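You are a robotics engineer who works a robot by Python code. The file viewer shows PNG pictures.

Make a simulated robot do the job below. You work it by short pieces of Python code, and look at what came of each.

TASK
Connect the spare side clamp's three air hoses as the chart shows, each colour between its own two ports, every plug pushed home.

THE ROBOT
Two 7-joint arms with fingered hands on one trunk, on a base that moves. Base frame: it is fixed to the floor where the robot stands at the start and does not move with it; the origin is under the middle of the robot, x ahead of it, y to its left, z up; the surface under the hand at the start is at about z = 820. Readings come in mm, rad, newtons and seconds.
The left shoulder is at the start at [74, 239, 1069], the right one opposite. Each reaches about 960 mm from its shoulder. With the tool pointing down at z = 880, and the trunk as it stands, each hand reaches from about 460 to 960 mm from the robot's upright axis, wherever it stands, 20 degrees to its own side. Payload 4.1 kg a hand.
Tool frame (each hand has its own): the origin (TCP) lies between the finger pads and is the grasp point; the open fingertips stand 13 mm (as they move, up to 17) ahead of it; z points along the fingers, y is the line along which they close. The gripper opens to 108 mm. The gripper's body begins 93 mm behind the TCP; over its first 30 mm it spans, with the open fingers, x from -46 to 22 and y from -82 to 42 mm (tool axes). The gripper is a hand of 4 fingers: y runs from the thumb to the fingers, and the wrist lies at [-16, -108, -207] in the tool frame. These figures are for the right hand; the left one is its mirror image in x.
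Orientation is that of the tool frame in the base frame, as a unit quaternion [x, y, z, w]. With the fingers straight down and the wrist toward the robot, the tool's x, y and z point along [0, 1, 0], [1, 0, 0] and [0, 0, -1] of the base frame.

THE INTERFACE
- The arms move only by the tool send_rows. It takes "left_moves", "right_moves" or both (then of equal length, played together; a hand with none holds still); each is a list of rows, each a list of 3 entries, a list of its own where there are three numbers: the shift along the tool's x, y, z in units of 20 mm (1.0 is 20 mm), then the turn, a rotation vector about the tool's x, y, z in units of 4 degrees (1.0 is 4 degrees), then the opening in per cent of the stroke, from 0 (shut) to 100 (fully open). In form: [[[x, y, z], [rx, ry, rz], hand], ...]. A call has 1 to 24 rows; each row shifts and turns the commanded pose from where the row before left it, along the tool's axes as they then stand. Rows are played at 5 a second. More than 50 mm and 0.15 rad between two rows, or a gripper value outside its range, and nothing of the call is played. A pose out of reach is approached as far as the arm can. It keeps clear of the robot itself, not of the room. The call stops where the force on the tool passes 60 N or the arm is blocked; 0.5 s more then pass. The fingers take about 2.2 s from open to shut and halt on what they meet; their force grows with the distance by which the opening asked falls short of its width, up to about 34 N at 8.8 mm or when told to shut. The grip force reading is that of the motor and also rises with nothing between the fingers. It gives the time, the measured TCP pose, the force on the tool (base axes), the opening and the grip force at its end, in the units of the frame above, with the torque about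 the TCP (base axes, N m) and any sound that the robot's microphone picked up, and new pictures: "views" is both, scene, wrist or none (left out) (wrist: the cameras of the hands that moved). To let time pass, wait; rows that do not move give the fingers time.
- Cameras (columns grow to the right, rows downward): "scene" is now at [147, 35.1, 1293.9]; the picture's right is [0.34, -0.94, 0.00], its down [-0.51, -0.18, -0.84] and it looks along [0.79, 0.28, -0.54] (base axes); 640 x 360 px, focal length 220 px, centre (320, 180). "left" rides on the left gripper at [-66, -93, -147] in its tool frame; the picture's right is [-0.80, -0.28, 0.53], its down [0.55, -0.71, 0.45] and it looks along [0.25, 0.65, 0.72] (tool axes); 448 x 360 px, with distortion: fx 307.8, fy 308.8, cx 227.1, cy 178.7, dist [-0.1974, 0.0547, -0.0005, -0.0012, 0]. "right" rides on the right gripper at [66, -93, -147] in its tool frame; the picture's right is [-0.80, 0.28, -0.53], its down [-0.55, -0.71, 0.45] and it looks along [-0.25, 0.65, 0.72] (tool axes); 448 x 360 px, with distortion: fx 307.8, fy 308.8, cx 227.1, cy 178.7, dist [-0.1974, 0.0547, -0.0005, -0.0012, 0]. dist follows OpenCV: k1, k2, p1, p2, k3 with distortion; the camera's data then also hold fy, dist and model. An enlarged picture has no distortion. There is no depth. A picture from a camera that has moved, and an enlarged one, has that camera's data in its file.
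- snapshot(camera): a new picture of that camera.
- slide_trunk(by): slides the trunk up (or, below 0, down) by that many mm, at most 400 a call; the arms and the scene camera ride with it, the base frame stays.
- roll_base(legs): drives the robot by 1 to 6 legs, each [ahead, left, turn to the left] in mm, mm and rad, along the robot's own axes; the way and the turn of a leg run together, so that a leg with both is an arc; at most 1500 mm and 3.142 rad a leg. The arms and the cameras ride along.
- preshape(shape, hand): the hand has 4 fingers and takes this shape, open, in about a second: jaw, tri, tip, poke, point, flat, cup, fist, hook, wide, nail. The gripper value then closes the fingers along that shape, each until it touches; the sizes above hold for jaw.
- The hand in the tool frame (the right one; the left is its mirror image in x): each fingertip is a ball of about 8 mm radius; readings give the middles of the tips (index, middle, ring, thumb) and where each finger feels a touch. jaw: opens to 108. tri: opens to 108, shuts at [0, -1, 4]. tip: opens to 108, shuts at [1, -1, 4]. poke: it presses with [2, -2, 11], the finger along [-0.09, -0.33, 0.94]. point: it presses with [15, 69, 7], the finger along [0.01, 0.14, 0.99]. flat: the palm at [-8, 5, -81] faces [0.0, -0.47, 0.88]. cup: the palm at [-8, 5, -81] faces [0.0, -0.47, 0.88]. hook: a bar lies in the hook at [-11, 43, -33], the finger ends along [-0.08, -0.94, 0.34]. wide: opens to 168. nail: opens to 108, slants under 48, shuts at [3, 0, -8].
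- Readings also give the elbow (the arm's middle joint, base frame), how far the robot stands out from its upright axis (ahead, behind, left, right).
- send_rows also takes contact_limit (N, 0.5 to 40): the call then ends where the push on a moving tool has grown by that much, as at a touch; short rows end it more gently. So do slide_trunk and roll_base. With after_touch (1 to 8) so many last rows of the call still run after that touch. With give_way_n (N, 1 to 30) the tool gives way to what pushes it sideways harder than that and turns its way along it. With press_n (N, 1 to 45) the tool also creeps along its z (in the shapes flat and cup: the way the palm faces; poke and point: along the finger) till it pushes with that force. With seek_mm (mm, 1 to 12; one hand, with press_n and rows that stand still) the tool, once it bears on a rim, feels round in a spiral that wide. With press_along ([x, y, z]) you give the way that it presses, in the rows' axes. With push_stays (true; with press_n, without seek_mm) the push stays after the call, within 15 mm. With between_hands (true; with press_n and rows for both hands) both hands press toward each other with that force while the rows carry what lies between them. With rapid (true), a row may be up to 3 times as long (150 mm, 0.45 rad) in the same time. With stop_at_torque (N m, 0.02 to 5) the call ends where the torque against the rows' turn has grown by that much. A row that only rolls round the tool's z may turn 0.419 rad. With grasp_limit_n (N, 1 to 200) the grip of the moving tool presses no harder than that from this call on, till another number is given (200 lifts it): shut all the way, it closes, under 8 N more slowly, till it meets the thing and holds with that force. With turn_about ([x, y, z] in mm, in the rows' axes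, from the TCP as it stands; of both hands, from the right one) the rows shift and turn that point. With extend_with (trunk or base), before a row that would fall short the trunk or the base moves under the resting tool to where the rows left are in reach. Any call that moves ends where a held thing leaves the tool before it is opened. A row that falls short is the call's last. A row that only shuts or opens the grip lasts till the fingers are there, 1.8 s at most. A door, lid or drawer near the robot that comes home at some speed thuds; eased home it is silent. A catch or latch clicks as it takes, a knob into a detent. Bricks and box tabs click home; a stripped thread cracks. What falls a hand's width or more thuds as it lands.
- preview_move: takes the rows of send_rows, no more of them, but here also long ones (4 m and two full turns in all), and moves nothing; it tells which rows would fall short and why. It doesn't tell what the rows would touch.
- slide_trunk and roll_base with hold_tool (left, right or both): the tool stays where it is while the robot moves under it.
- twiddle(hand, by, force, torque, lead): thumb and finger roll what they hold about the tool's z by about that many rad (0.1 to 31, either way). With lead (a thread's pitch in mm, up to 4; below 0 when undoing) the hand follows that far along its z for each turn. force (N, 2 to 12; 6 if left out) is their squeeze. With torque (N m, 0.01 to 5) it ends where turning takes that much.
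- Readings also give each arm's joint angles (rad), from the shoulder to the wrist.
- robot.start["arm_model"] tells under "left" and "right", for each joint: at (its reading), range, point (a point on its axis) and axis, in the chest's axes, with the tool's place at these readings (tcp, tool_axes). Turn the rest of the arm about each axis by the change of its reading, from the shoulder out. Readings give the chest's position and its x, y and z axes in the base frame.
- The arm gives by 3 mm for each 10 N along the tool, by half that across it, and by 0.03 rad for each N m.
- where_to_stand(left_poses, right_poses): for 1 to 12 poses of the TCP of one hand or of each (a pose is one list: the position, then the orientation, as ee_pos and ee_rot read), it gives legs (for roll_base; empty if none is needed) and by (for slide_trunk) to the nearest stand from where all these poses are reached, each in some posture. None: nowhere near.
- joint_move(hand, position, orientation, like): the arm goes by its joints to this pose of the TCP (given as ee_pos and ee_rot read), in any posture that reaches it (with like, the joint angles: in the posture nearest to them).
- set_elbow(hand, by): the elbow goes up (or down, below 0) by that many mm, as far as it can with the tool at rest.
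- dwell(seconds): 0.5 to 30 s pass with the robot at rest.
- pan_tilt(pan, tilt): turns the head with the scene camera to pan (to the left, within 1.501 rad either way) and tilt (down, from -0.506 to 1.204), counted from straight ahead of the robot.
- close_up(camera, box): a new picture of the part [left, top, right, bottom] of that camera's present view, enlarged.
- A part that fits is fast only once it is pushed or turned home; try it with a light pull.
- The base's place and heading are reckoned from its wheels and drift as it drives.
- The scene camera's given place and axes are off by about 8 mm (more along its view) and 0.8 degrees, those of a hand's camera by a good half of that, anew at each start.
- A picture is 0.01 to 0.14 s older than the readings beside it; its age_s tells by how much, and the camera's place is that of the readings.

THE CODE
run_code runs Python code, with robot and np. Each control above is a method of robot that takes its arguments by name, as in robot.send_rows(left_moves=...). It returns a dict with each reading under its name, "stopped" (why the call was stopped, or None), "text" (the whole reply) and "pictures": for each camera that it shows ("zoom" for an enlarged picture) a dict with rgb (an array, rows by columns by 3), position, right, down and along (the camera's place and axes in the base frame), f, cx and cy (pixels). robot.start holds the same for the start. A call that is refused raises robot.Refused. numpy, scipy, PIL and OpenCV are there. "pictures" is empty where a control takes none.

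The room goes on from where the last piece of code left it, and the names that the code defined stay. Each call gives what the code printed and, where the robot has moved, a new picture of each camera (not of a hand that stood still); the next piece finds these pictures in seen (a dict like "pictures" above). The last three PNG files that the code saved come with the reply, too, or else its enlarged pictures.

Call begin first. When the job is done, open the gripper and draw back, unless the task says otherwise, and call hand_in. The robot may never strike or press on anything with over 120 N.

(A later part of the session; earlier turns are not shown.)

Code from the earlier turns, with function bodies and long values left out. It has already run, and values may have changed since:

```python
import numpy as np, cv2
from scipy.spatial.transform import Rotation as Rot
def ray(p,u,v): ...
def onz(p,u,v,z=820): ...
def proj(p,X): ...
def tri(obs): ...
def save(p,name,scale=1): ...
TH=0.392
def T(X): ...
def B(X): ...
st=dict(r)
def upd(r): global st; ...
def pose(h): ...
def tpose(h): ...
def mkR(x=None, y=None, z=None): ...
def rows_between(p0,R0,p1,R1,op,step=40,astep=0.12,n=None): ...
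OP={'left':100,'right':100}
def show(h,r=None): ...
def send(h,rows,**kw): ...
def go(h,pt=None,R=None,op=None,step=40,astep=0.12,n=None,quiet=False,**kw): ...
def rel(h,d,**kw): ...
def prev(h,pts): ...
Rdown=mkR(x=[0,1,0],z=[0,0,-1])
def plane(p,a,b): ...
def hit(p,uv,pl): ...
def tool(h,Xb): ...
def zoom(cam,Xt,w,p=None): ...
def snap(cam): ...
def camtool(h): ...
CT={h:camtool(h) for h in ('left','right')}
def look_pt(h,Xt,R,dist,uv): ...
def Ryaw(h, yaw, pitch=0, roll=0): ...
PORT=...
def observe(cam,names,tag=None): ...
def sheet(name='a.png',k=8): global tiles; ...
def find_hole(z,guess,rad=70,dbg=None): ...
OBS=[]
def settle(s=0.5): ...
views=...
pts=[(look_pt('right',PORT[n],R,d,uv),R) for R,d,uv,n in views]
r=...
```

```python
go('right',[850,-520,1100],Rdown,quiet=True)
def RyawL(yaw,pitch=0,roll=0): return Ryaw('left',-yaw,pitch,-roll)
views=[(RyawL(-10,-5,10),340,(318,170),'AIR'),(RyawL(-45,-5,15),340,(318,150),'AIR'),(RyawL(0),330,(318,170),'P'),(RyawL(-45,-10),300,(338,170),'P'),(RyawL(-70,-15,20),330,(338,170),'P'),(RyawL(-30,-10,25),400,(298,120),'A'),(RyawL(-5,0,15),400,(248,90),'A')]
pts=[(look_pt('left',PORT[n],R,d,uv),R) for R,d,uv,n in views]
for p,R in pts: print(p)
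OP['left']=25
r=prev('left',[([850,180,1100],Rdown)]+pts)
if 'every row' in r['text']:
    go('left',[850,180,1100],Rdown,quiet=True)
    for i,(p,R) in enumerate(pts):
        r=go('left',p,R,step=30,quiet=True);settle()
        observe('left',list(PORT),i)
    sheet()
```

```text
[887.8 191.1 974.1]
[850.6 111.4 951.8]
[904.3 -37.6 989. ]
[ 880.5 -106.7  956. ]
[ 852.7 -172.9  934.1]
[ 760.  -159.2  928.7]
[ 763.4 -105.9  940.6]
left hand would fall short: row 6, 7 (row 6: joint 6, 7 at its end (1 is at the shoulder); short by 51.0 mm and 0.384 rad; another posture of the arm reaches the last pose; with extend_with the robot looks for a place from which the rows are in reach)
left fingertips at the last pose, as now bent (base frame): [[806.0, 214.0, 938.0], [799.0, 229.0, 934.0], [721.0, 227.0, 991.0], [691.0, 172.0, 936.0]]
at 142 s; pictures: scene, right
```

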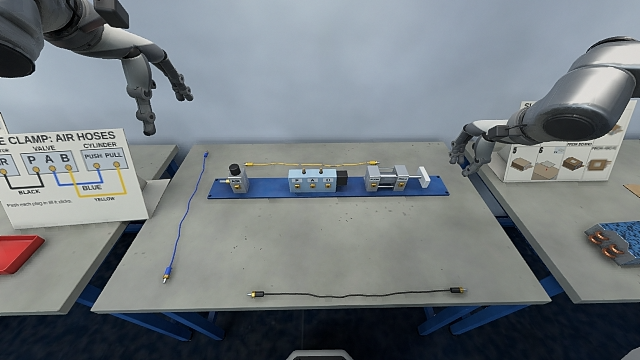

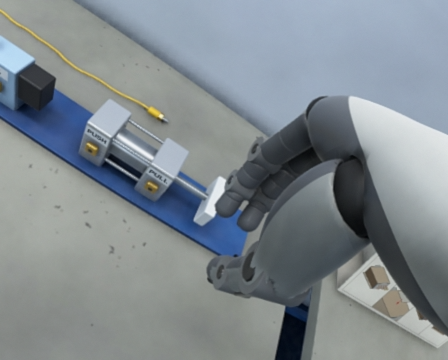

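```python
observe('right',list(PORT),7)
pts=[pts[i] for i in (0,1,2,3,6)]
r=prev('left',[([850,180,1100],Rdown)]+pts)
if 'every row' in r['text']:
    go('left',[850,180,1100],Rdown,quiet=True)
    for i,(p,R) in enumerate(pts):
        r=go('left',p,R,step=30,quiet=True);settle()
        observe('left',list(PORT),i)
    show('left')
sheet()
from scipy.optimize import least_squares
def corr(p,d):
    q=dict(p);M=np.column_stack([p['right'],p['down'],p['along']])
    return M
CAL={c:np.zeros(6) for c in ('scene','left','right')}
def camframe(cam,p):
    return p['M0']
print(OBS[-1][2].keys(), OBS[-1][2]['along'], OBS[-1][2]['cx'],OBS[-1][2]['cy'],OBS[-1][2]['f'], snap('left')['along'])
print(np.round(OBS[-1][2]['along'],4).tolist(),np.round(snap('left')['along'],4).tolist())
```

```text
every row is in reach
left fingertips at the last pose, as now bent (base frame): [[806.0, 213.0, 938.0], [799.0, 229.0, 934.0], [721.0, 227.0, 991.0], [691.0, 172.0, 936.0]]
left pos [ 761.9 -107.2  941.5] x [-0.083, 0.962, -0.26] y [0.996, 0.086, 0.0] z [0.023, -0.259, -0.966]
   F [ 0.8 -0.9  0.2] M [0.01, 0.05, 0.03] open 26.6 grip 0.1 elbow [559.  207.7 929.3] q [0.346, 0.454, -0.977, 2.517, -0.012, -1.866, 1.363] clock 157.0
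dict_keys(['position', 'right', 'down', 'along', 'f', 'cx', 'cy', 'age_s', 'rgb', 'pose']) [ 0.5  0.3 -0.8] -634.5 903.5 1330.4 [ 0.5  0.3 -0.8]
[0.5499, 0.3489, -0.7588] [0.5499, 0.3489, -0.7588]
at 157 s; pictures: scene, left, a.png
```

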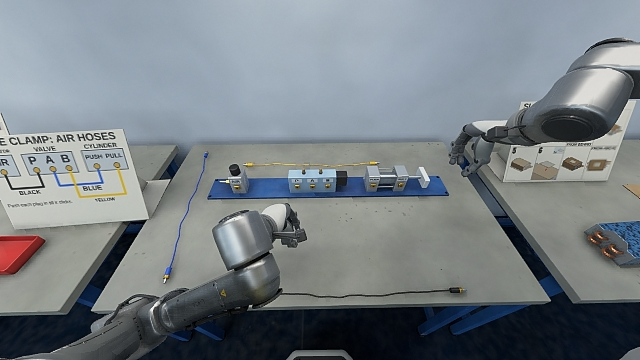

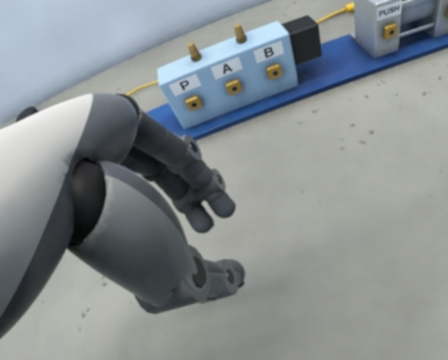

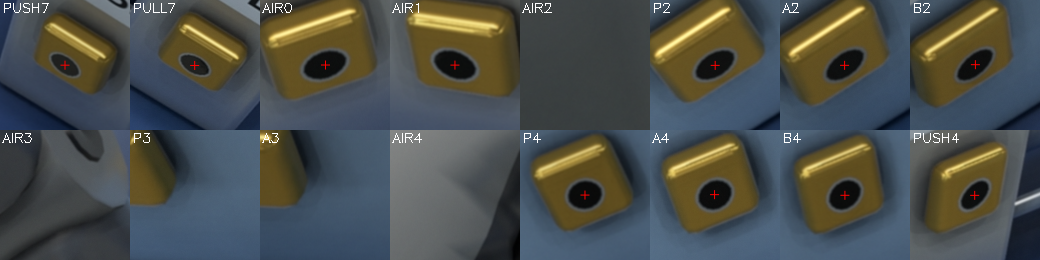

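```python
go('left',[800,100,1120],Rdown)
def cal(cam,p,d=None):
    d=CAL[cam] if d is None else d
    q=dict(p);M=np.column_stack([p['right'],p['down'],p['along']])
    q['position']=np.array(p['position'])+M@d[:3];M=M@Rot.from_rotvec(d[3:]/1000).as_matrix()
    q['right'],q['down'],q['along']=M.T
    return q
names=list(PORT);cams=['scene','left','right']
def res(x,pr=True):
    out=[]
    for cam,n,z,c,t in OBS:
        X=B(x[18+3*names.index(n):][:3]);q=cal(cam,z,x[6*cams.index(cam):][:6])
        o,d=ray(q,*c);v=X-o;e=v-d*(v@d);out+=[e@q['right'],e@q['down']]
    if pr:
        for i,s in enumerate((1.0,.55,.55)):
            out+=list(x[6*i:6*i+3]/(6*s)*0.7)+list(x[6*i+3:6*i+6]/(10*s)*0.7)
    return np.array(out)
x0=np.concatenate([np.zeros(18)]+[PORT[n] for n in names])
sol=least_squares(res,x0);x=sol.x
for i,c in enumerate(cams): print(c,x[6*i:6*i+6])
for i,n in enumerate(names): print(n,x[18+3*i:][:3])
e=res(x,False).reshape(-1,2)
for o,ee in zip(OBS,e): print(o[0],o[1],o[4],ee,end=' | ')
```

```text
left pos [770.6 -65.6 975.8] x [-0.066, 0.976, -0.209] y [0.998, 0.069, 0.006] z [0.02, -0.209, -0.978]
   F [-0.1 -0.3  0.3] M [-0.03, -0.02, -0.01] open 26.6 grip 0.0 elbow [477.5   5.  888.7] q [0.134, -0.131, -0.496, 2.508, -0.293, -2.005, 0.466] clock 157.9
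   > left hand out of reach, approached as far as the arm can: row 2 (row 2: the arm would meet the robot's body; short by 25.0 mm and 0.017 rad)
   > left joints allow a turn about the tool's z of: [0.0, 0.0]
scene [ 1.4  3.7 -1.8 -8.3  8.3  5.4]
left [ 4.8  0.5 -0.7  2.3  7.3 -1.3]
right [-0.6 -0.7 -7.6  2.7 -5.9  6.2]
AIR [995.1 116.5 872. ]
P [995.  -98.4 872.6]
A [ 995.  -153.3  872.5]
B [ 994.9 -208.2  872.4]
PUSH [ 996.3 -374.2  871. ]
PULL [ 996.6 -474.7  870.7]
scene AIR s [0.1 0.1] | scene P s [ 0.1 -0.1] | scene A s [-0.2 -0.1] | scene B s [-0.2  0. ] | scene PUSH s [0.2 0.2] | scene PULL s [0.1 0. ] | right PUSH 0 [-0.3  0.7] | right PULL 0 [-0.1  0.7] | right PUSH 1 [-0.  -0.6] | right PULL 1 [-0.2 -0.7] | right P 2 [-0.3 -0.7] | right A 2 [-0.1 -0.5] | right B 2 [-0.  -0.3] | right A 3 [0.4 0.2] | right B 3 [0.4 0.2] | right PUSH 3 [-0.3 -0.2] | right P 4 [0.1 0.2] | right A 4 [-0.1  0.2] | right B 4 [-0.2  0.2] | right P 5 [0.1 0.1] | right A 5 [-0.1  0.1] | right B 5 [-0.2  0.1] | right AIR 6 [-0.1 -0. ] | right P 6 [ 0.4 -0.1] | right A 6 [0.4 0.1] | right B 6 [0.3 0.2] | right PUSH 7 [-0.1  0.1] | right PULL 7 [-0.1  0.1] | left AIR 0 [-0.1 -0.3] | left AIR 1 [-0.   0.2] | left P 2 [-0.1  0.4] | left A 2 [0.  0.1] | left B 2 [0.1 0. ] | left P 4 [0.4 0.1] | left A 4 [ 0.1 -0.1] | left B 4 [-0.  -0.1] | left PUSH 4 [-0.1 -0.4] |
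at 158 s; pictures: scene, left
```

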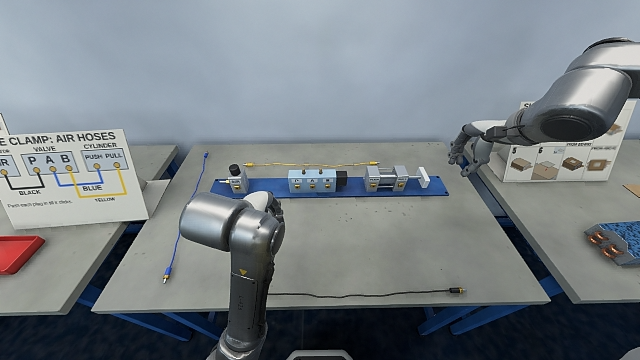

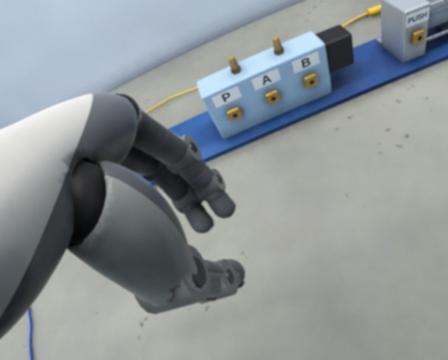

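```python
for i,c in enumerate(cams): CAL[c]=x[6*i:6*i+6].copy()
for i,n in enumerate(names): PORT[n]=x[18+3*i:][:3].copy()
r=upd(robot.slide_trunk(by=150));show('left',r)
def jm(h,pt,R,like=None):
    kw={} if like is None else dict(like=list(map(float,like)))
    try:
        r=upd(robot.joint_move(hand=h,position=B(pt).tolist(),orientation=R.as_quat().tolist(),**kw));show(h,r);return r
    except robot.Refused as e: print('REFUSED',e)
jm('left',[880,120,1200],Rdown,like=[1.45,1.2,-1.05,2.2,1.3,-1.55,1.5])
```

```text
left pos [ 772.1  -63.5 1024.1] x [-0.072, 0.978, -0.198] y [0.997, 0.075, 0.005] z [0.02, -0.197, -0.98]
   F [0.  0.5 0. ] M [-0.01, 0.0, -0.03] open 26.6 grip 0.1 elbow [484.5  -1.7 936.1] q [0.15, -0.155, -0.476, 2.506, -0.314, -2.028, 0.431] clock 159.2
   STOPPED the arm was blocked (trunk on the other arm, left, 1.11 m up); the commanded pose is now the measured one
   > the left upper arm leant on something, up to 83 N
   > hardest press of base, trunk or arm so far: 70 N
   > stops so far: 1
   > stopped: the arm was blocked (trunk on the other arm, left, 1.11 m up); the commanded pose is now the measured one
left pos [ 878.2  119.9 1201.3] x [-0.002, 1.0, 0.004] y [1.0, 0.002, -0.001] z [-0.001, 0.004, -1.0]
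   F [ 0.  -0.2 -0.2] M [0.01, -0.0, 0.01] open 26.6 grip 0.1 elbow [ 569.5  413.7 1377.1] q [1.175, 1.538, -0.981, 2.457, 1.141, -1.325, 1.311] clock 162.8
   > the left upper arm leant on something, up to 13 N
   > hardest press of base, trunk or arm so far: 70 N
   > stops so far: 1
at 163 s; hardest press of base, trunk or arm so far: 70 N; pictures: scene, right, left
```

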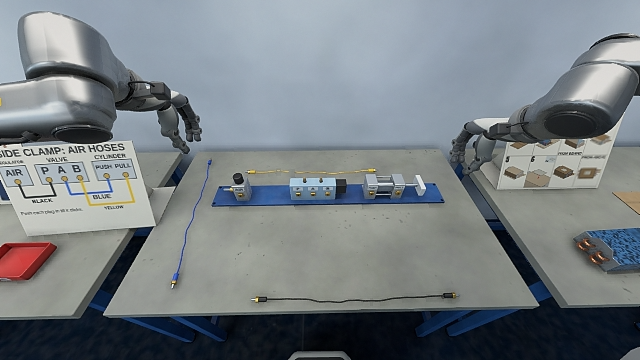

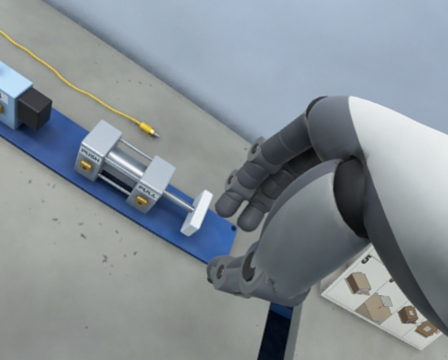

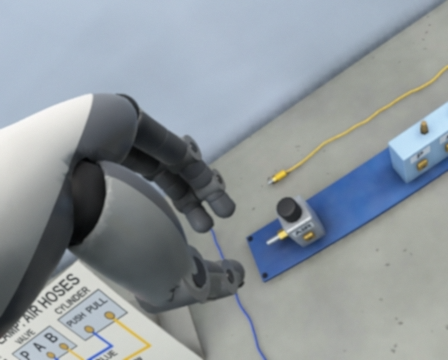

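```python
for h in ('left','right'):
    P_=[];R_=[]
    for cam,n,z,c,t in OBS:
        if cam==h:
            P,R=z['pose'];P_.append(R.inv().apply(z['position']-P));R_.append(R.inv()*Rot.from_matrix(np.column_stack([z['right'],z['down'],z['along']])))
    Rm=Rot.concatenate(R_).mean();print(h,np.mean(P_,0),np.round(Rm.as_matrix(),4).tolist())
    CT[h]=(np.array([66. if h=='right' else -66.,-93,-147]),Rm.as_matrix())
# symmetric average of the two mounts
Mx=np.diag([-1,1,1.])
Mr=Rot.concatenate([Rot.from_matrix(CT['right'][1]),Rot.from_matrix(CT['right'][1]),Rot.from_matrix(Mx@CT['left'][1]@Mx)]).mean().as_matrix()
CT['right']=(CT['right'][0],Mr);CT['left']=(CT['left'][0],Mx@Mr@Mx);print(np.round(Mr,4).tolist())
def cpose(h,p=None):
    p=snap(h) if p is None else p
    R=Rot.from_matrix(np.column_stack([p['right'],p['down'],p['along']])@CT[h][1].T)
    return np.array(p['position'])-R.apply(CT[h][0]),R
def pose(h):
    p=robot.snapshot(camera=h)['pictures'][h];return cpose(h,p)
_go=go
def go(h,pt=None,R=None,op=None,step=40,astep=0.12,n=None,quiet=False,check=True,**kw):
    p0,R0=pose(h);p1=p0 if pt is None else B(pt);R1=R0 if R is None else R
    if op is not None: OP[h]=op
    if check and (np.linalg.norm(p1-p0)>30 or (R0.inv()*R1).magnitude()>0.1):
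        t=robot.preview_move(**{h+'_moves':rows_between(p0,R0,p1,R1,OP[h],n=4)})['text']
        if 'every row is in reach' not in t: raise RuntimeError(t)
    r=send(h,rows_between(p0,R0,p1,R1,OP[h],step,astep,n),**kw)
    if not quiet or r.get('stopped') or 'out of reach' in r['text']: show(h,r)
    if r.get('stopped') and 'as much as was asked' not in r['stopped'] : raise RuntimeError(r['stopped'])
    return r
def base():
    b=st['robot x, y, heading'];return np.array([*T([b[0],b[1],0])[:2],b[2]-TH])
def drive(n,t,yaw=0.0,**kw):
    b=base();d=np.array([n,t])-b[:2];c,s=np.cos(b[2]),np.sin(b[2])
    r=upd(robot.roll_base(legs=[[float(c*d[0]+s*d[1]),float(-s*d[0]+c*d[1]),float(yaw-b[2])]],**kw))
    print('base',np.round(base(),3).tolist(),r.get('stopped'),'chest',T(st['chest position']));return r
show('left');show('right')
r=drive(130,150)
```

```text
left [ -65.3  -93.2 -147.7] [[-0.7978, 0.5486, 0.2501], [-0.2819, -0.706, 0.6497], [0.533, 0.4478, 0.7179]]
right [  66.4  -92.2 -147.1] [[-0.7979, -0.5487, -0.2494], [0.2826, -0.7061, 0.6493], [-0.5324, 0.4476, 0.7185]]
[[-0.7979, -0.5487, -0.2496], [0.2824, -0.706, 0.6494], [-0.5326, 0.4477, 0.7183]]
left pos [ 880.7  120.7 1202.7] x [-0.0, 1.0, 0.004] y [1.0, 0.0, -0.001] z [-0.001, 0.004, -1.0]
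   F [ 0.  -0.2 -0.2] M [0.01, -0.0, 0.01] open 26.6 grip 0.1 elbow [ 569.5  413.7 1377.1] q [1.175, 1.538, -0.981, 2.457, 1.141, -1.325, 1.311] clock 162.8
right pos [ 853.6 -516.2 1148. ] x [0.002, 1.0, 0.005] y [1.0, -0.002, -0.004] z [-0.004, 0.005, -1.0]
   F [ 0.1  0.2 -0.5] M [-0.0, -0.03, -0.01] open 27.1 grip 0.0 elbow [ 509.5 -741.3 1475.6] q [2.068, 1.676, -2.128, 2.112, -1.815, 0.806, -2.21] clock 162.8
base [122.792, 152.02, 0.0] None chest [ 127.2  148.5 1301.4]
at 165 s; hardest press of base, trunk or arm so far: 70 N; pictures: scene, right, left
```

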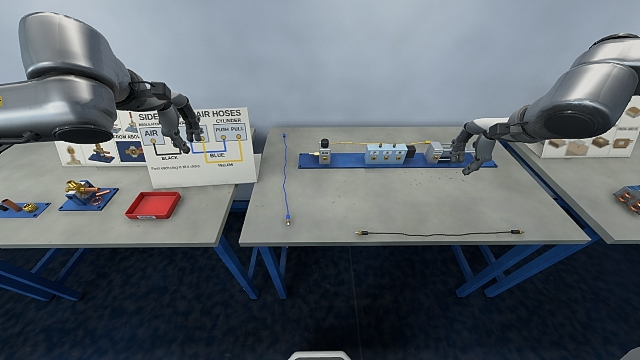

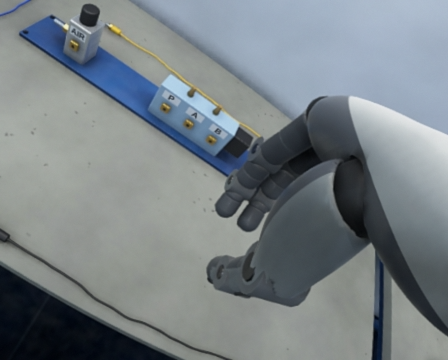

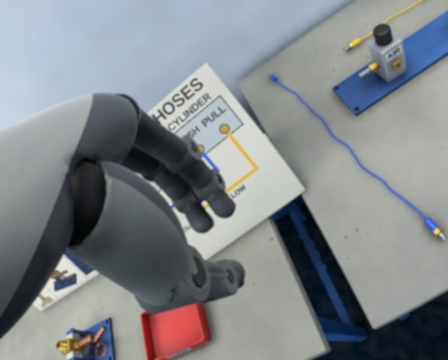

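```python
Sx=cal('scene',seen['scene']);print(T(onz(Sx,355,232.5,829)),T(onz(Sx,367,233,829)))
go('right',[660,-30,930],Rdown,op=38);settle()
za=zoom('right',[660,15,829],110)
zb=zoom('scene',[660,15,829],80)
```

```text
[652.8  22.9 829. ] [650.6 -18.3 829. ]
right pos [661.5 -26.2 929.1] x [-0.001, 1.0, -0.005] y [1.0, 0.001, 0.001] z [0.001, -0.005, -1.0]
   F [-0.4  0.5  0. ] M [-0.0, -0.01, -0.02] open 40.8 grip 0.0 elbow [ 538.5 -286.  1366.6] q [1.546, 0.946, -1.925, 2.087, -2.515, 1.042, -1.248] clock 167.9
   > right joints allow a turn about the tool's z of: [5.236, -2.094]
   > hardest press of base, trunk or arm so far: 70 N
   > stops so far: 1
at 168 s; hardest press of base, trunk or arm so far: 70 N; pictures: scene, right, 292_zoom.png, 294_zoom.png
```

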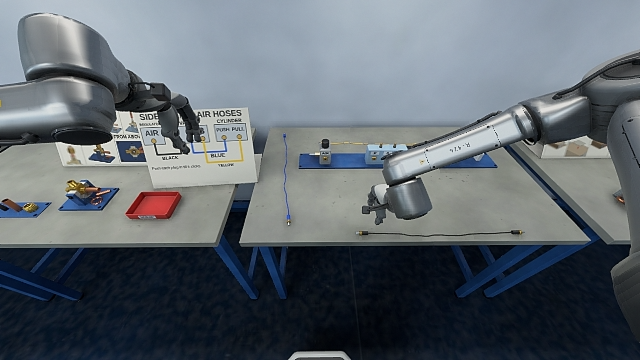

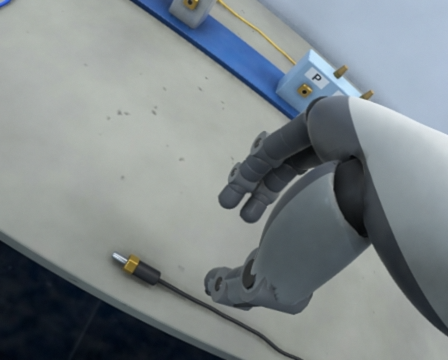

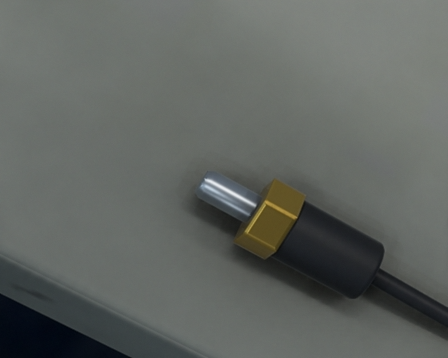

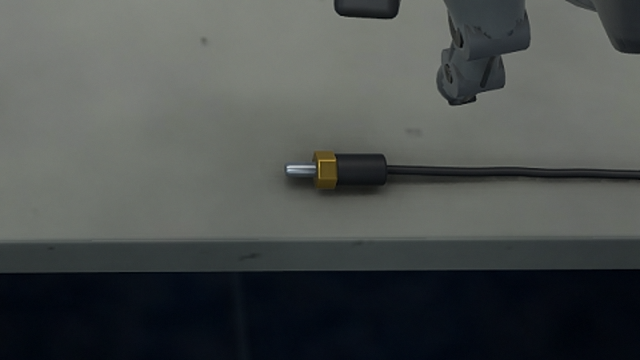

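```python
def show(h,r=None):
    p,M=tpose(h)
    print(h,'pos',p,'x',np.round(M[:,0],3).tolist(),'y',np.round(M[:,1],3).tolist(),'z',np.round(M[:,2],3).tolist())
    print('   F',T(st[h+'_ft_force']),'M',np.round(T(st[h+'_moment']),2).tolist(),'open',st[h+'_opening'],'grip',st[h+'_grasp_force'],'elbow',T(st[h+'_elbow']),'q',st[h+'_joint angles'],'clock',st['clock'])
    if r is not None:
        if r.get('stopped'): print('   STOPPED',r['stopped'][:110])
        known=('clock','left_','right_','trunk travel','robot x','stands out','chest','head pan','hardest press of base, trunk or arm so far: 70 N','stops so far','stopped')
        for l in r['text'].split('\n'):
            if l.strip() and (not l.startswith(known) or l.startswith((h+'_touch',h+'_mean'))): print('   >',l)
za=cal('right',za);zb=cal('scene',zb)
for a,b in [((202,185),(286,171)),((374,274),(386,169))]:
    X,e=tri([(za,*a),(zb,*b)]);print(T(X),e,T(onz(za,*a,829)),T(onz(zb,*b,829)))
go('right',[700,-10,900],Ryaw('right',-20),quiet=True);settle()
zc=cal('right',zoom('right',[650,5,829],110))
```

```text
[650.5  23.3 829.2] [1. 1.] [651.   24.2 829. ] [650.1  22.4 829. ]
[653.7 -21.3 823.9] [1. 1.] [651.8 -19.  829. ] [650.9 -21.  829. ]
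at 170 s; hardest press of base, trunk or arm so far: 70 N; pictures: scene, right, 301_zoom.png
```

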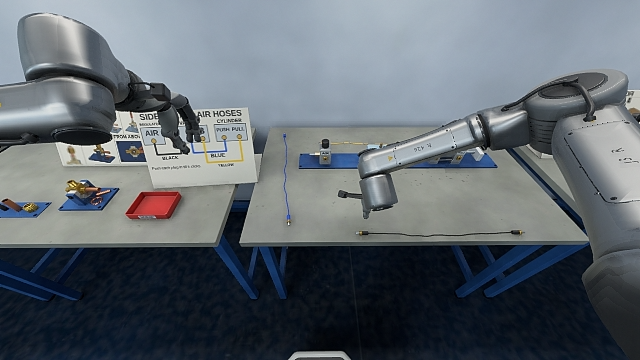

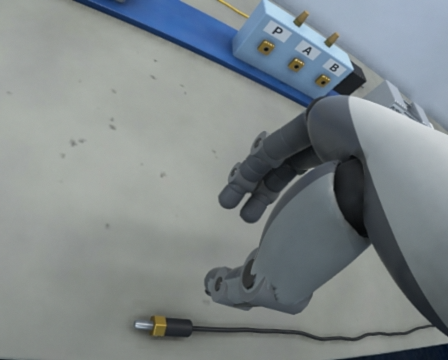

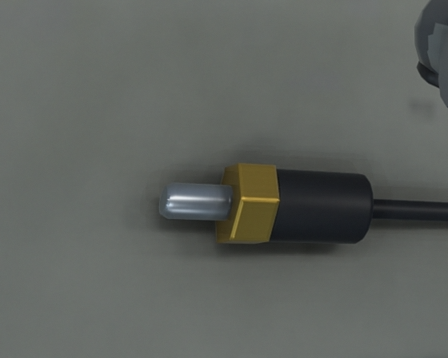

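```python
def draw_plug(z,tip,ax,col=(255,0,0),sc=2):
    im=cv2.resize(np.asarray(z['rgb']).astype(np.uint8),None,fx=sc,fy=sc,interpolation=cv2.INTER_CUBIC)
    ax=np.array(ax,float)/np.linalg.norm(ax);e1=np.cross(ax,[0,0,1.]);e1/=np.linalg.norm(e1);e2=np.cross(ax,e1)
    for s,rr in [(0,2.4),(12,3.2),(12,7.6),(20,7.6),(44,7)]:
        pts=np.array([(proj(z,B(tip-ax*s+rr*(np.cos(a)*e1+np.sin(a)*e2)))+0.5)*sc-0.5 for a in np.linspace(0,2*np.pi,40)])
        cv2.polylines(im,[np.round(pts).astype(np.int32)],True,col,1)
    return im
tip,e=tri([(za,202,185),(zc,164,201)]);rear,e2=tri([(za,370,272),(zc,362,209)]);tip=T(tip);rear=T(rear)
print(tip,e,rear,e2,np.linalg.norm(tip-rear))
save(np.hstack([draw_plug(za,tip,tip-rear),draw_plug(zc,tip,tip-rear)]),'a.png')
```

```text
[651.2  24.  828.8] [0.2 0.2] [650.8 -17.3 832.2] [0.2 0.2] 41.4914423868765
at 170 s; hardest press of base, trunk or arm so far: 70 N; pictures: a.png
```

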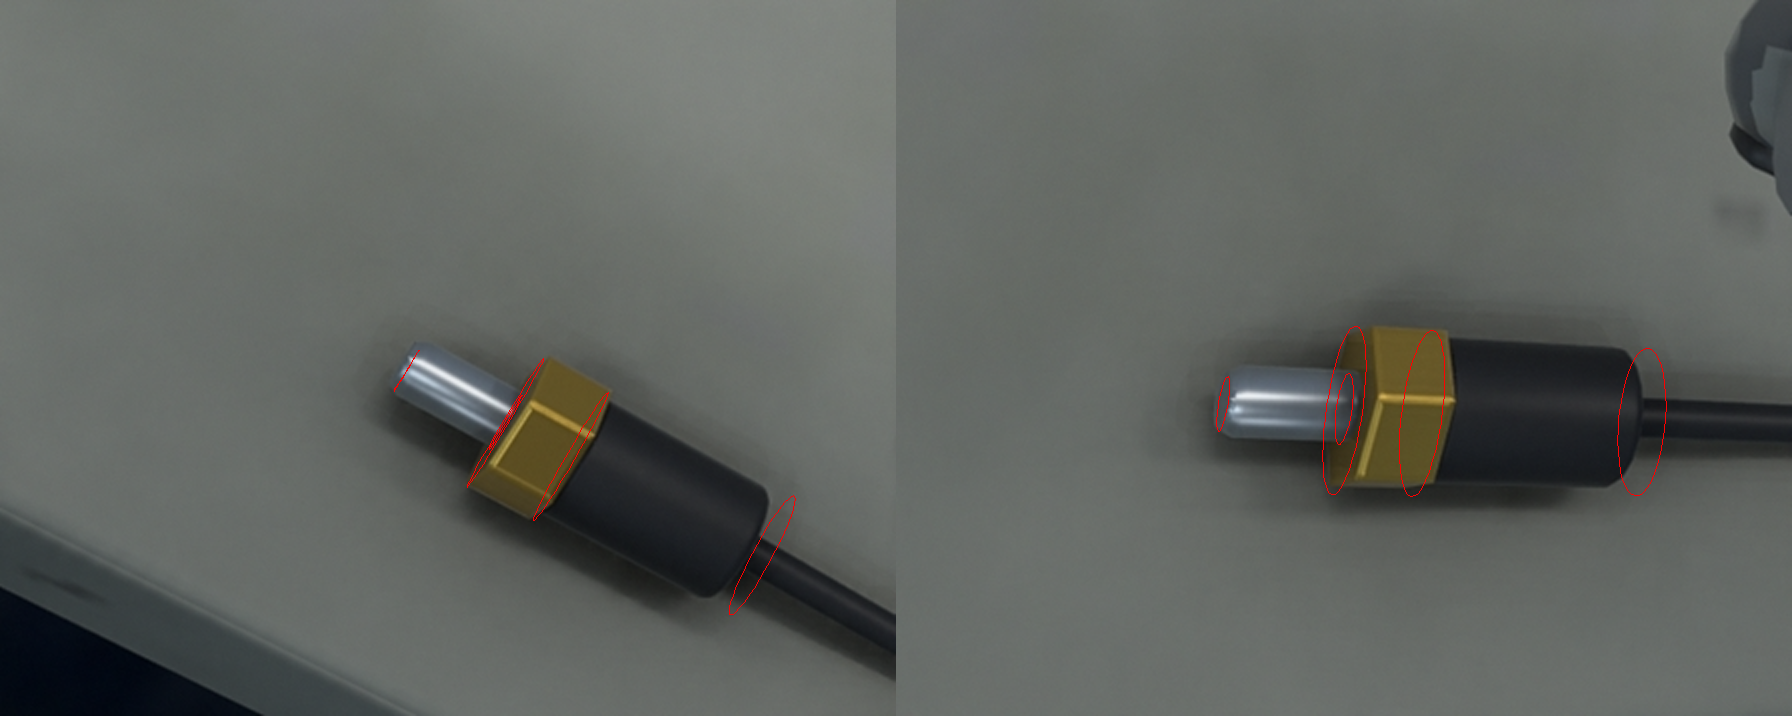

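```python
def Rnose(h,ax):
    ax=np.array([ax[0],ax[1],0.]);ax/=np.linalg.norm(ax)
    return mkR(x=ax if h=='right' else -ax,z=[0,0,-1])
def fine(h,pt,R,k=2):
    for i in range(k):
        settle()
        p,Rc=pose(h)
        if np.linalg.norm(T(p)-pt)<0.6 and (Rc.inv()*R).magnitude()<0.008: break
        go(h,pt,R,quiet=True)
def descend(h,tip,ax,s=29,op=30,zh=858):
    ax=np.array([ax[0],ax[1],0.]);ax/=np.linalg.norm(ax);R=Rnose(h,ax);c=np.array(tip)-ax*s
    go(h,[c[0],c[1],zh],R,op=op,step=20,quiet=True);fine(h,[c[0],c[1],zh],R);show(h)
    r=go(h,[c[0],c[1],828],R,step=2.0,contact_limit=2.5,check=False)
    return c,R
c,Rg=descend('right',tip,tip-rear)
z=zoom('right',c,150)
```

```text
right pos [651.7  -4.  858. ] x [0.006, 1.0, -0.001] y [1.0, -0.006, 0.001] z [0.001, -0.001, -1.0]
   F [-0.9 -0.3 -0.4] M [-0.02, 0.01, 0.0] open 31.3 grip 0.1 elbow [ 556.1 -256.2 1303.3] q [1.407, 0.806, -1.925, 1.997, -2.648, 1.091, -1.15] clock 173.2
right pos [650.1  -6.6 833.5] x [0.011, 1.0, -0.001] y [1.0, -0.011, -0.001] z [-0.001, -0.001, -1.0]
   F [-0.   1.   0.4] M [-0.01, -0.01, 0.0] open 31.4 grip 0.1 elbow [ 556.1 -251.3 1287.4] q [1.372, 0.777, -1.946, 1.958, -2.688, 1.08, -1.122] clock 176.6
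   STOPPED stopped in row 14 (right hand): the force on the tool changed by as much as was asked; the commanded pose now 
   > right joints allow a turn about the tool's z of: [5.934, -2.269]
at 177 s; hardest press of base, trunk or arm so far: 70 N; pictures: scene, right, 319_zoom.png
```

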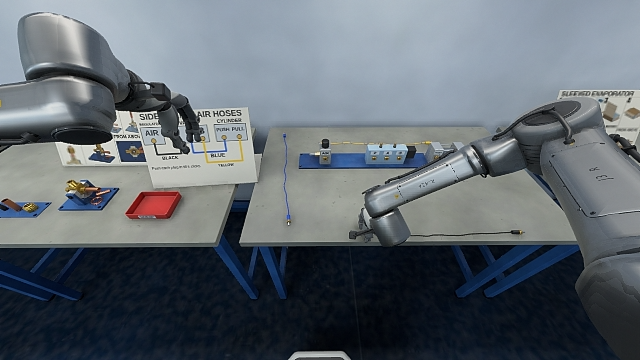

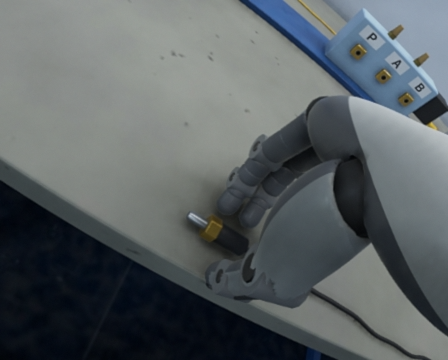

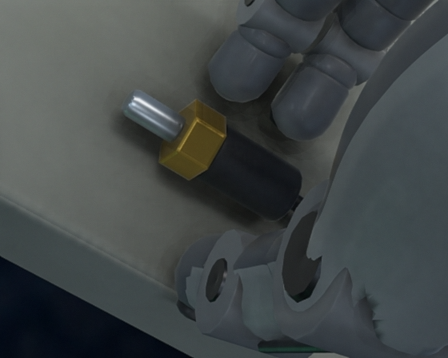

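```python
go('right',[c[0],c[1]+0.5,834.2],Rg,quiet=True);settle();show('right')
z=cal('right',zoom('right',c,150))
def overlay_tips(h,z,im,sc=2):
    p,R=pose(h)
    for f in st[h+'_fingertips']:
        X=p+R.apply(f);u=(proj(z,X)+0.5)*sc;rr=8*z['f']/((X-z['position'])@z['along'])*sc
        cv2.circle(im,(int(u[0]),int(u[1])),int(rr),(0,255,0),1)
    return im
tipb=T(onz(z,137,101,828));rearb=T(onz(z,284,197,828));print(tipb,rearb,tool('right',B(tipb)),tool('right',B(rearb)))
save(overlay_tips('right',z,draw_plug(z,tipb,tipb-rearb)),'a.png')
```

```text
right pos [649.8  -3.6 833.6] x [0.013, 1.0, -0.002] y [1.0, -0.013, -0.001] z [-0.001, -0.002, -1.0]
   F [-0.2 -0.3  0.1] M [-0.02, 0.02, -0.03] open 31.4 grip 0.1 elbow [ 558.1 -247.7 1286.6] q [1.372, 0.77, -1.943, 1.957, -2.684, 1.086, -1.122] clock 177.6
[654.   21.7 828. ] [652.4 -19.4 828. ] [25.4  3.9  5.5] [-15.7   2.9   5.6]
at 178 s; hardest press of base, trunk or arm so far: 70 N; pictures: scene, a.png
```

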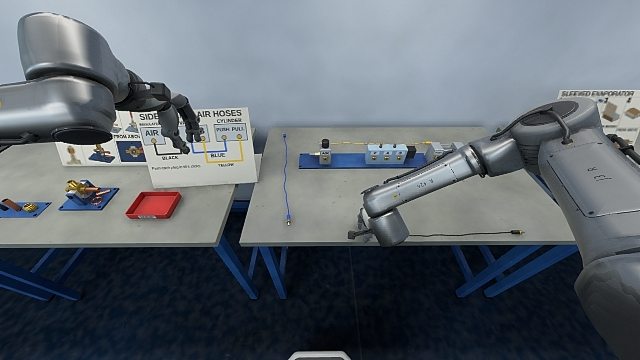

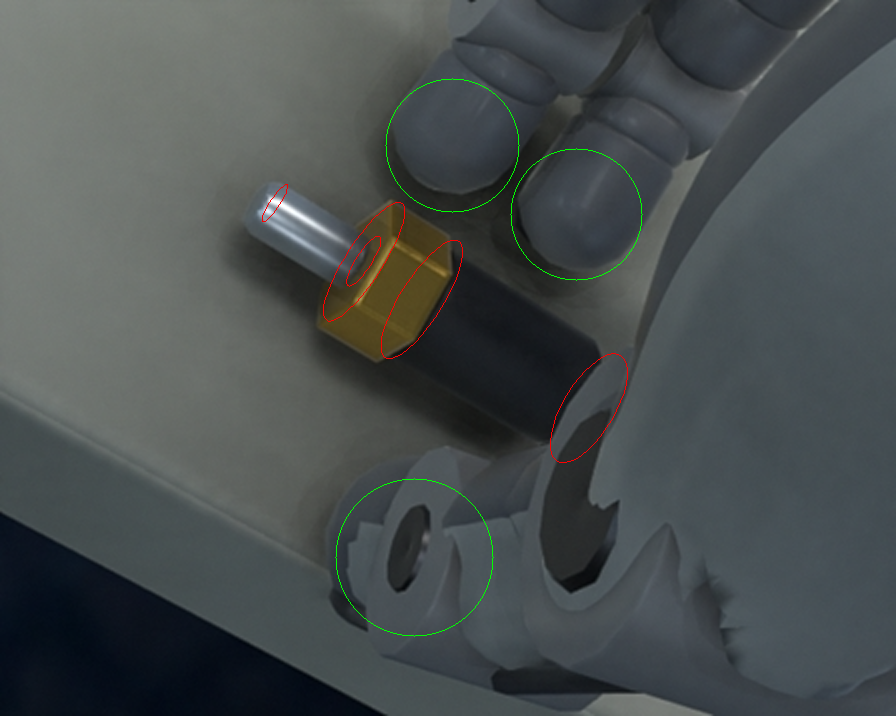

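```python
rel('right',[2,-1.5,0.3],quiet=True)
go('right',op=20,n=2,quiet=True)
r=go('right',op=0,n=4)
print(st['right_fingertips'])
z=cal('right',zoom('right',c,150))
```

```text
right pos [653.2  -4.7 835.7] x [0.014, 1.0, -0.0] y [1.0, -0.014, 0.001] z [0.001, -0.0, -1.0]
   F [-0.6 -0.7  3.9] M [0.01, -0.03, -0.01] open 4.7 grip 21.1 elbow [ 554.8 -249.6 1288.9] q [1.375, 0.777, -1.944, 1.951, -2.681, 1.075, -1.127] clock 180.9
   > right_mean force: [0.29, -0.06, 1.35]
   > right_touch: [[9.2, 4.6, 6.1], [-6.5, 5.2, 5.2], -, [0.5, -7.1, 5.1]]
   > right joints allow a turn about the tool's z of: [5.934, -2.269]
[[7.9, 8.6, 4.2], [-6.0, 10.1, 3.6], [-26.8, -7.0, -65.2], [1.1, -11.9, 2.7]]
at 181 s; hardest press of base, trunk or arm so far: 70 N; pictures: scene, right, 340_zoom.png
```

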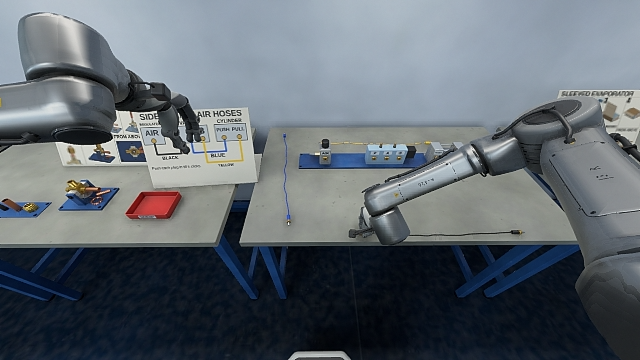

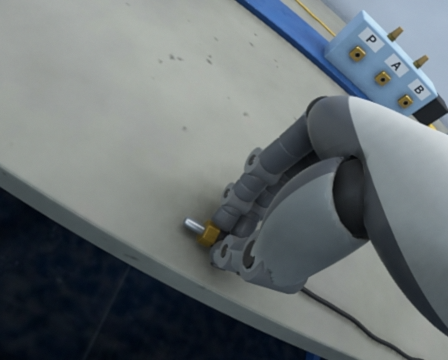

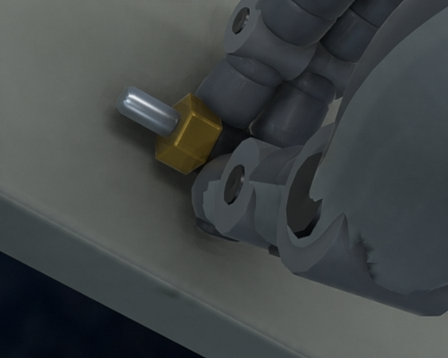

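```python
rel('right',[0,0,20],step=5,quiet=True)
r=rel('right',[15,0,45],step=15);settle()
p,R=pose('right')
z=cal('right',zoom('right',T(p+R.apply([18,0,5])),110))
zs=cal('scene',zoom('scene',T(p+R.apply([10,0,5])),80))
```

```text
right pos [652.   -4.6 849. ] x [0.014, 1.0, -0.001] y [1.0, -0.014, 0.001] z [0.001, -0.001, -1.0]
   F [ 0.5 -0.1  0.3] M [-0.0, -0.01, 0.01] open 0.0 grip 14.3 elbow [ 557.4 -251.4 1298.8] q [1.398, 0.792, -1.939, 1.976, -2.658, 1.084, -1.136] clock 182.2
   STOPPED stopped in row 4 (right hand): the held thing left the tool; the commanded pose is now the measured one
   > right joints allow a turn about the tool's z of: [5.934, -2.269]
Traceback (most recent call last):
  File "code43", line 2, in <module>
    rel('right',[0,0,20],step=5,quiet=True)
    ~~~^^^^^^^^^^^^^^^^^^^^^^^^^^^^^^^^^^^^
  File "code8", line 51, in rel
    return go(h,tpose(h)[0]+np.array(d,float),**kw)
  File "code36", line 28, in go
    if r.get('stopped') and 'as much as was asked' not in r['stopped'] : raise RuntimeError(r['stopped'])
                                                                         ^^^^^^^^^^^^^^^^^^^^^^^^^^^^^^^^
RuntimeError: stopped in row 4 (right hand): the held thing left the tool; the commanded pose is now the measured one
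at 182 s; hardest press of base, trunk or arm so far: 70 N; pictures: scene, right
```

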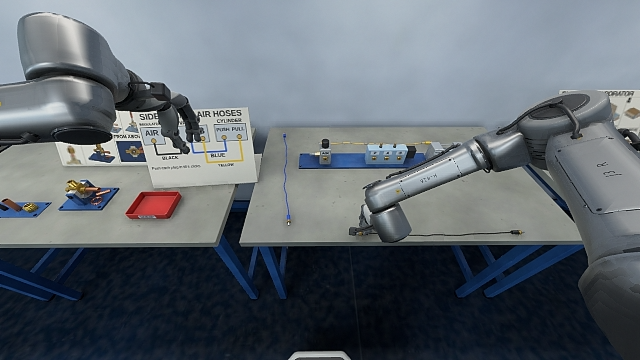

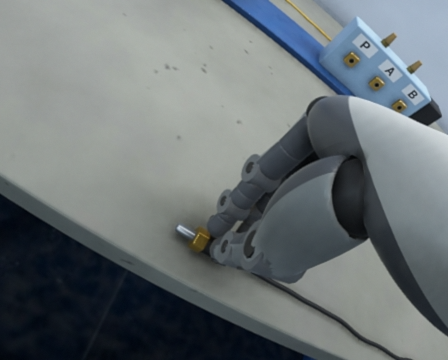

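```python
OP['right']=0
rel('right',[0,0,12],op=0,quiet=True);go('right',op=32,n=2,quiet=True);settle()
z=cal('right',zoom('right',[652,0,828],130))
```

```text
at 185 s; hardest press of base, trunk or arm so far: 70 N; pictures: scene, right, 354_zoom.png
```

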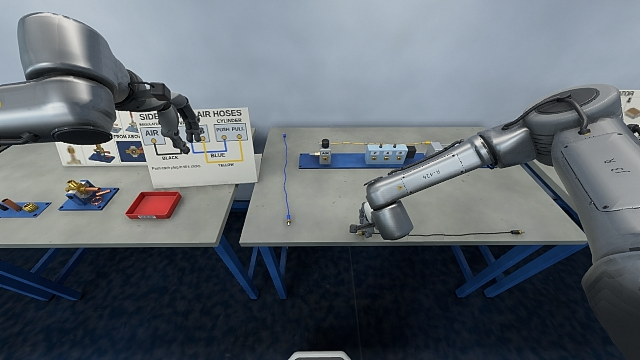

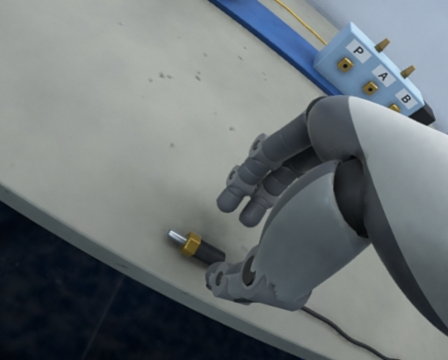

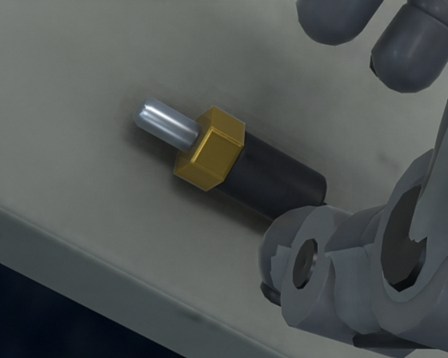

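```python
tip=T(onz(z,143,111,828));rear=T(onz(z,305,198,828));print(tip,rear)
ax=(tip-rear)/np.linalg.norm(tip-rear)
Rg=Rnose('right',ax)*Rot.from_euler('x',-2,degrees=True);c=tip-ax*28.5
go('right',[c[0],c[1],842],Rg,op=24,step=8,quiet=True);fine('right',[c[0],c[1],842],Rg);show('right')
Z=lambda op,n:[[[0,0,0],[0,0,0],float(op)]]*n
r=go('right',[c[0],c[1],830],Rg,step=2.0,contact_limit=2.5,check=False)
r=send('right',Z(24,5),press_n=5);show('right',r);print(st['right_fingertips'])
r=send('right',Z(0,8),press_n=5,grasp_limit_n=10);OP['right']=0;show('right',r);print(st['right_fingertips'])
z=cal('right',zoom('right',c,150))
```

```text
[652.   24.6 828. ] [653.3 -15.7 828. ]
right pos [654.3  -3.9 841.4] x [-0.031, 1.0, 0.003] y [0.999, 0.03, 0.036] z [0.036, 0.004, -0.999]
   F [0.7 0.8 0.3] M [0.0, -0.02, -0.03] open 26.1 grip 0.2 elbow [ 557.  -255.  1290.5] q [1.374, 0.792, -1.941, 1.986, -2.74, 1.084, -1.129] clock 188.2
right pos [653.2  -3.8 833.2] x [-0.029, 1.0, -0.004] y [0.999, 0.029, 0.034] z [0.034, -0.003, -0.999]
   F [-0.5  0.7  0. ] M [0.01, -0.04, -0.03] open 26.1 grip 0.0 elbow [ 555.5 -252.  1283.4] q [1.363, 0.778, -1.943, 1.97, -2.744, 1.089, -1.133] clock 189.8
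   STOPPED stopped in row 6 (right hand): the force on the tool changed by as much as was asked; the commanded pose now l
   > right joints allow a turn about the tool's z of: [5.934, -2.269]
right pos [652.9  -3.9 833.7] x [-0.03, 1.0, -0.005] y [0.999, 0.031, 0.03] z [0.031, -0.005, -1.0]
   F [-0.5 -0.6  5. ] M [0.01, 0.12, 0.01] open 26.5 grip 0.1 elbow [ 555.5 -252.  1283.4] q [1.363, 0.777, -1.943, 1.967, -2.74, 1.086, -1.134] clock 191.0
   > right_mean force: [-0.31, -0.48, 4.43]
   > right_touch: [-, -, -, [2.2, -25.2, 13.1]]
   > right joints allow a turn about the tool's z of: [5.934, -2.269]
[[8.9, 20.7, 3.8], [-10.0, 20.9, 3.6], [-27.6, -8.0, -60.5], [-0.5, -21.4, 3.2]]
right pos [653.7  -3.5 834.2] x [-0.03, 1.0, -0.004] y [0.999, 0.03, 0.034] z [0.034, -0.003, -0.999]
   F [-1.  -0.1  4.8] M [0.02, 0.05, 0.02] open 3.5 grip 10.4 elbow [ 555.5 -252.  1283.4] q [1.363, 0.778, -1.943, 1.97, -2.744, 1.087, -1.133] clock 193.9
   > right_mean force: [-0.66, -1.19, 5.21]
   > right_touch: [[10.3, 4.0, 7.4], [-10.2, 4.3, 5.8], -, [-0.4, -10.5, 4.6]]
   > right joints allow a turn about the tool's z of: [5.934, -2.269]
[[9.6, 8.1, 5.4], [-10.8, 9.4, 3.9], [-27.6, -4.8, -71.3], [-0.9, -14.4, 3.7]]
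at 194 s; hardest press of base, trunk or arm so far: 70 N; pictures: scene, right, 375_zoom.png
```

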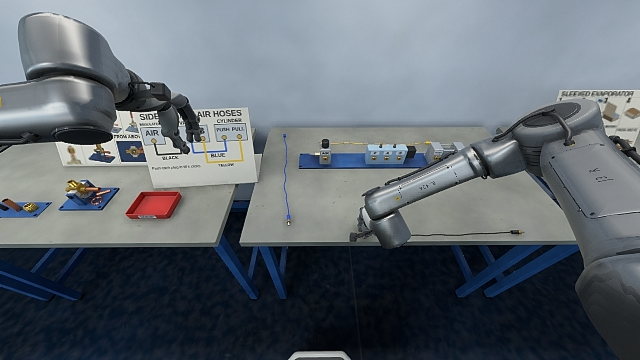

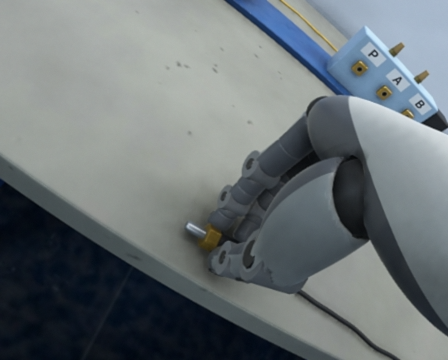

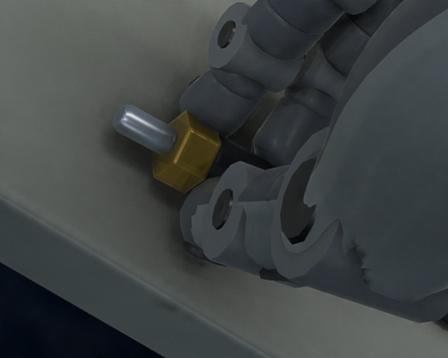

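```python
r=rel('right',[0,0,12],step=3);print(st['right_fingertips'])
r=settle(1.0);show('right',r);print(st['right_fingertips'])
z=cal('right',zoom('right',c+[0,0,12],150))
```

```text
right pos [653.4  -4.2 844.5] x [-0.028, 1.0, -0.007] y [0.999, 0.028, 0.034] z [0.034, -0.006, -0.999]
   F [ 0.1  0.6 -0.8] M [-0.03, -0.02, 0.0] open 4.2 grip 10.4 elbow [ 555.3 -251.7 1291.8] q [1.382, 0.791, -1.937, 1.99, -2.724, 1.093, -1.14] clock 195.2
   > right_touch: [[9.9, 2.4, 6.6], [-8.8, 4.4, 5.9], -, [-0.5, -9.9, 4.6]]
   > right joints allow a turn about the tool's z of: [5.934, -2.269]
[[9.6, 8.1, 5.4], [-9.2, 8.3, 4.1], [-27.6, -4.8, -71.3], [-0.9, -14.4, 3.7]]
right pos [653.3  -4.1 844.3] x [-0.028, 1.0, -0.007] y [0.999, 0.028, 0.034] z [0.034, -0.006, -0.999]
   F [-0.1 -0.2 -0.5] M [-0.01, 0.03, 0.03] open 3.6 grip 10.1 elbow [ 555.3 -251.7 1291.8] q [1.382, 0.791, -1.937, 1.99, -2.724, 1.093, -1.14] clock 196.2
   > right_mean force: [-0.02, -0.1, 0.09]
   > right_touch: [[10.2, 2.5, 7.1], [-9.1, 4.4, 5.7], -, [-0.2, -9.4, 5.6]]
[[9.6, 8.1, 5.4], [-9.2, 8.3, 4.1], [-27.6, -4.8, -71.3], [-0.9, -14.4, 3.7]]
at 196 s; hardest press of base, trunk or arm so far: 70 N; pictures: scene, right, 384_zoom.png
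```

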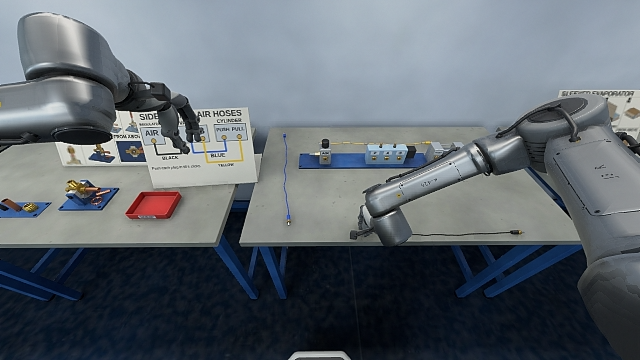

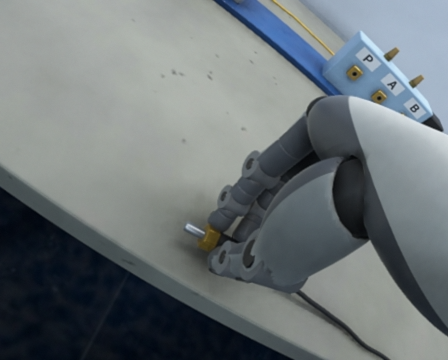

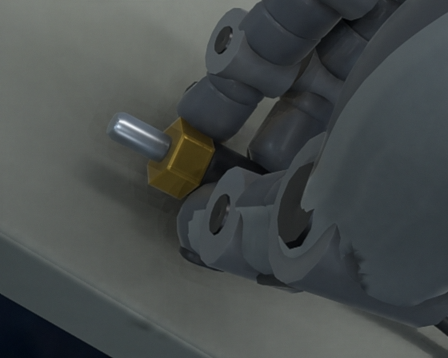

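```python
def hz(h,w=120,at=(18,-2,5)):
    p,R=pose(h);a=np.array(at,float)*([1,1,1] if h=='right' else [-1,1,1])
    z=cal(h,zoom(h,T(p+R.apply(a)),w));z['tp']=(p,R);return z
z0=hz('right');r=settle(4);z1=hz('right');show('right',r)
r=rel('right',[25,0,25],step=6);z2=hz('right')
save(np.hstack([z0['rgb'],z1['rgb'],z2['rgb']]),'a.png')
```

```text
right pos [653.4  -4.2 844.3] x [-0.028, 1.0, -0.007] y [0.999, 0.028, 0.034] z [0.034, -0.006, -0.999]
   F [-0.2 -0.6  0.2] M [0.04, -0.01, 0.0] open 3.4 grip 10.5 elbow [ 555.3 -251.7 1291.8] q [1.382, 0.791, -1.937, 1.99, -2.724, 1.093, -1.14] clock 200.2
   > right_mean force: [-0.07, -0.1, -0.07]
   > right_touch: [[8.8, 2.8, 7.2], [-10.3, 3.5, 6.0], -, [0.3, -8.6, 6.5]]
right pos [679.4  -2.4 870.7] x [-0.032, 0.999, -0.005] y [0.999, 0.032, 0.035] z [0.035, -0.004, -0.999]
   F [ 0.2  0.1 -0.4] M [0.01, 0.02, 0.01] open 3.3 grip 10.3 elbow [ 558.6 -253.3 1316.5] q [1.445, 0.815, -1.93, 1.96, -2.644, 1.037, -1.194] clock 201.9
   > right_touch: [[9.2, 3.8, 7.0], [-9.9, 3.9, 5.7], -, [-0.6, -8.8, 6.1]]
   > right joints allow a turn about the tool's z of: [5.934, -2.094]
at 202 s; hardest press of base, trunk or arm so far: 70 N; pictures: scene, right, a.png
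```

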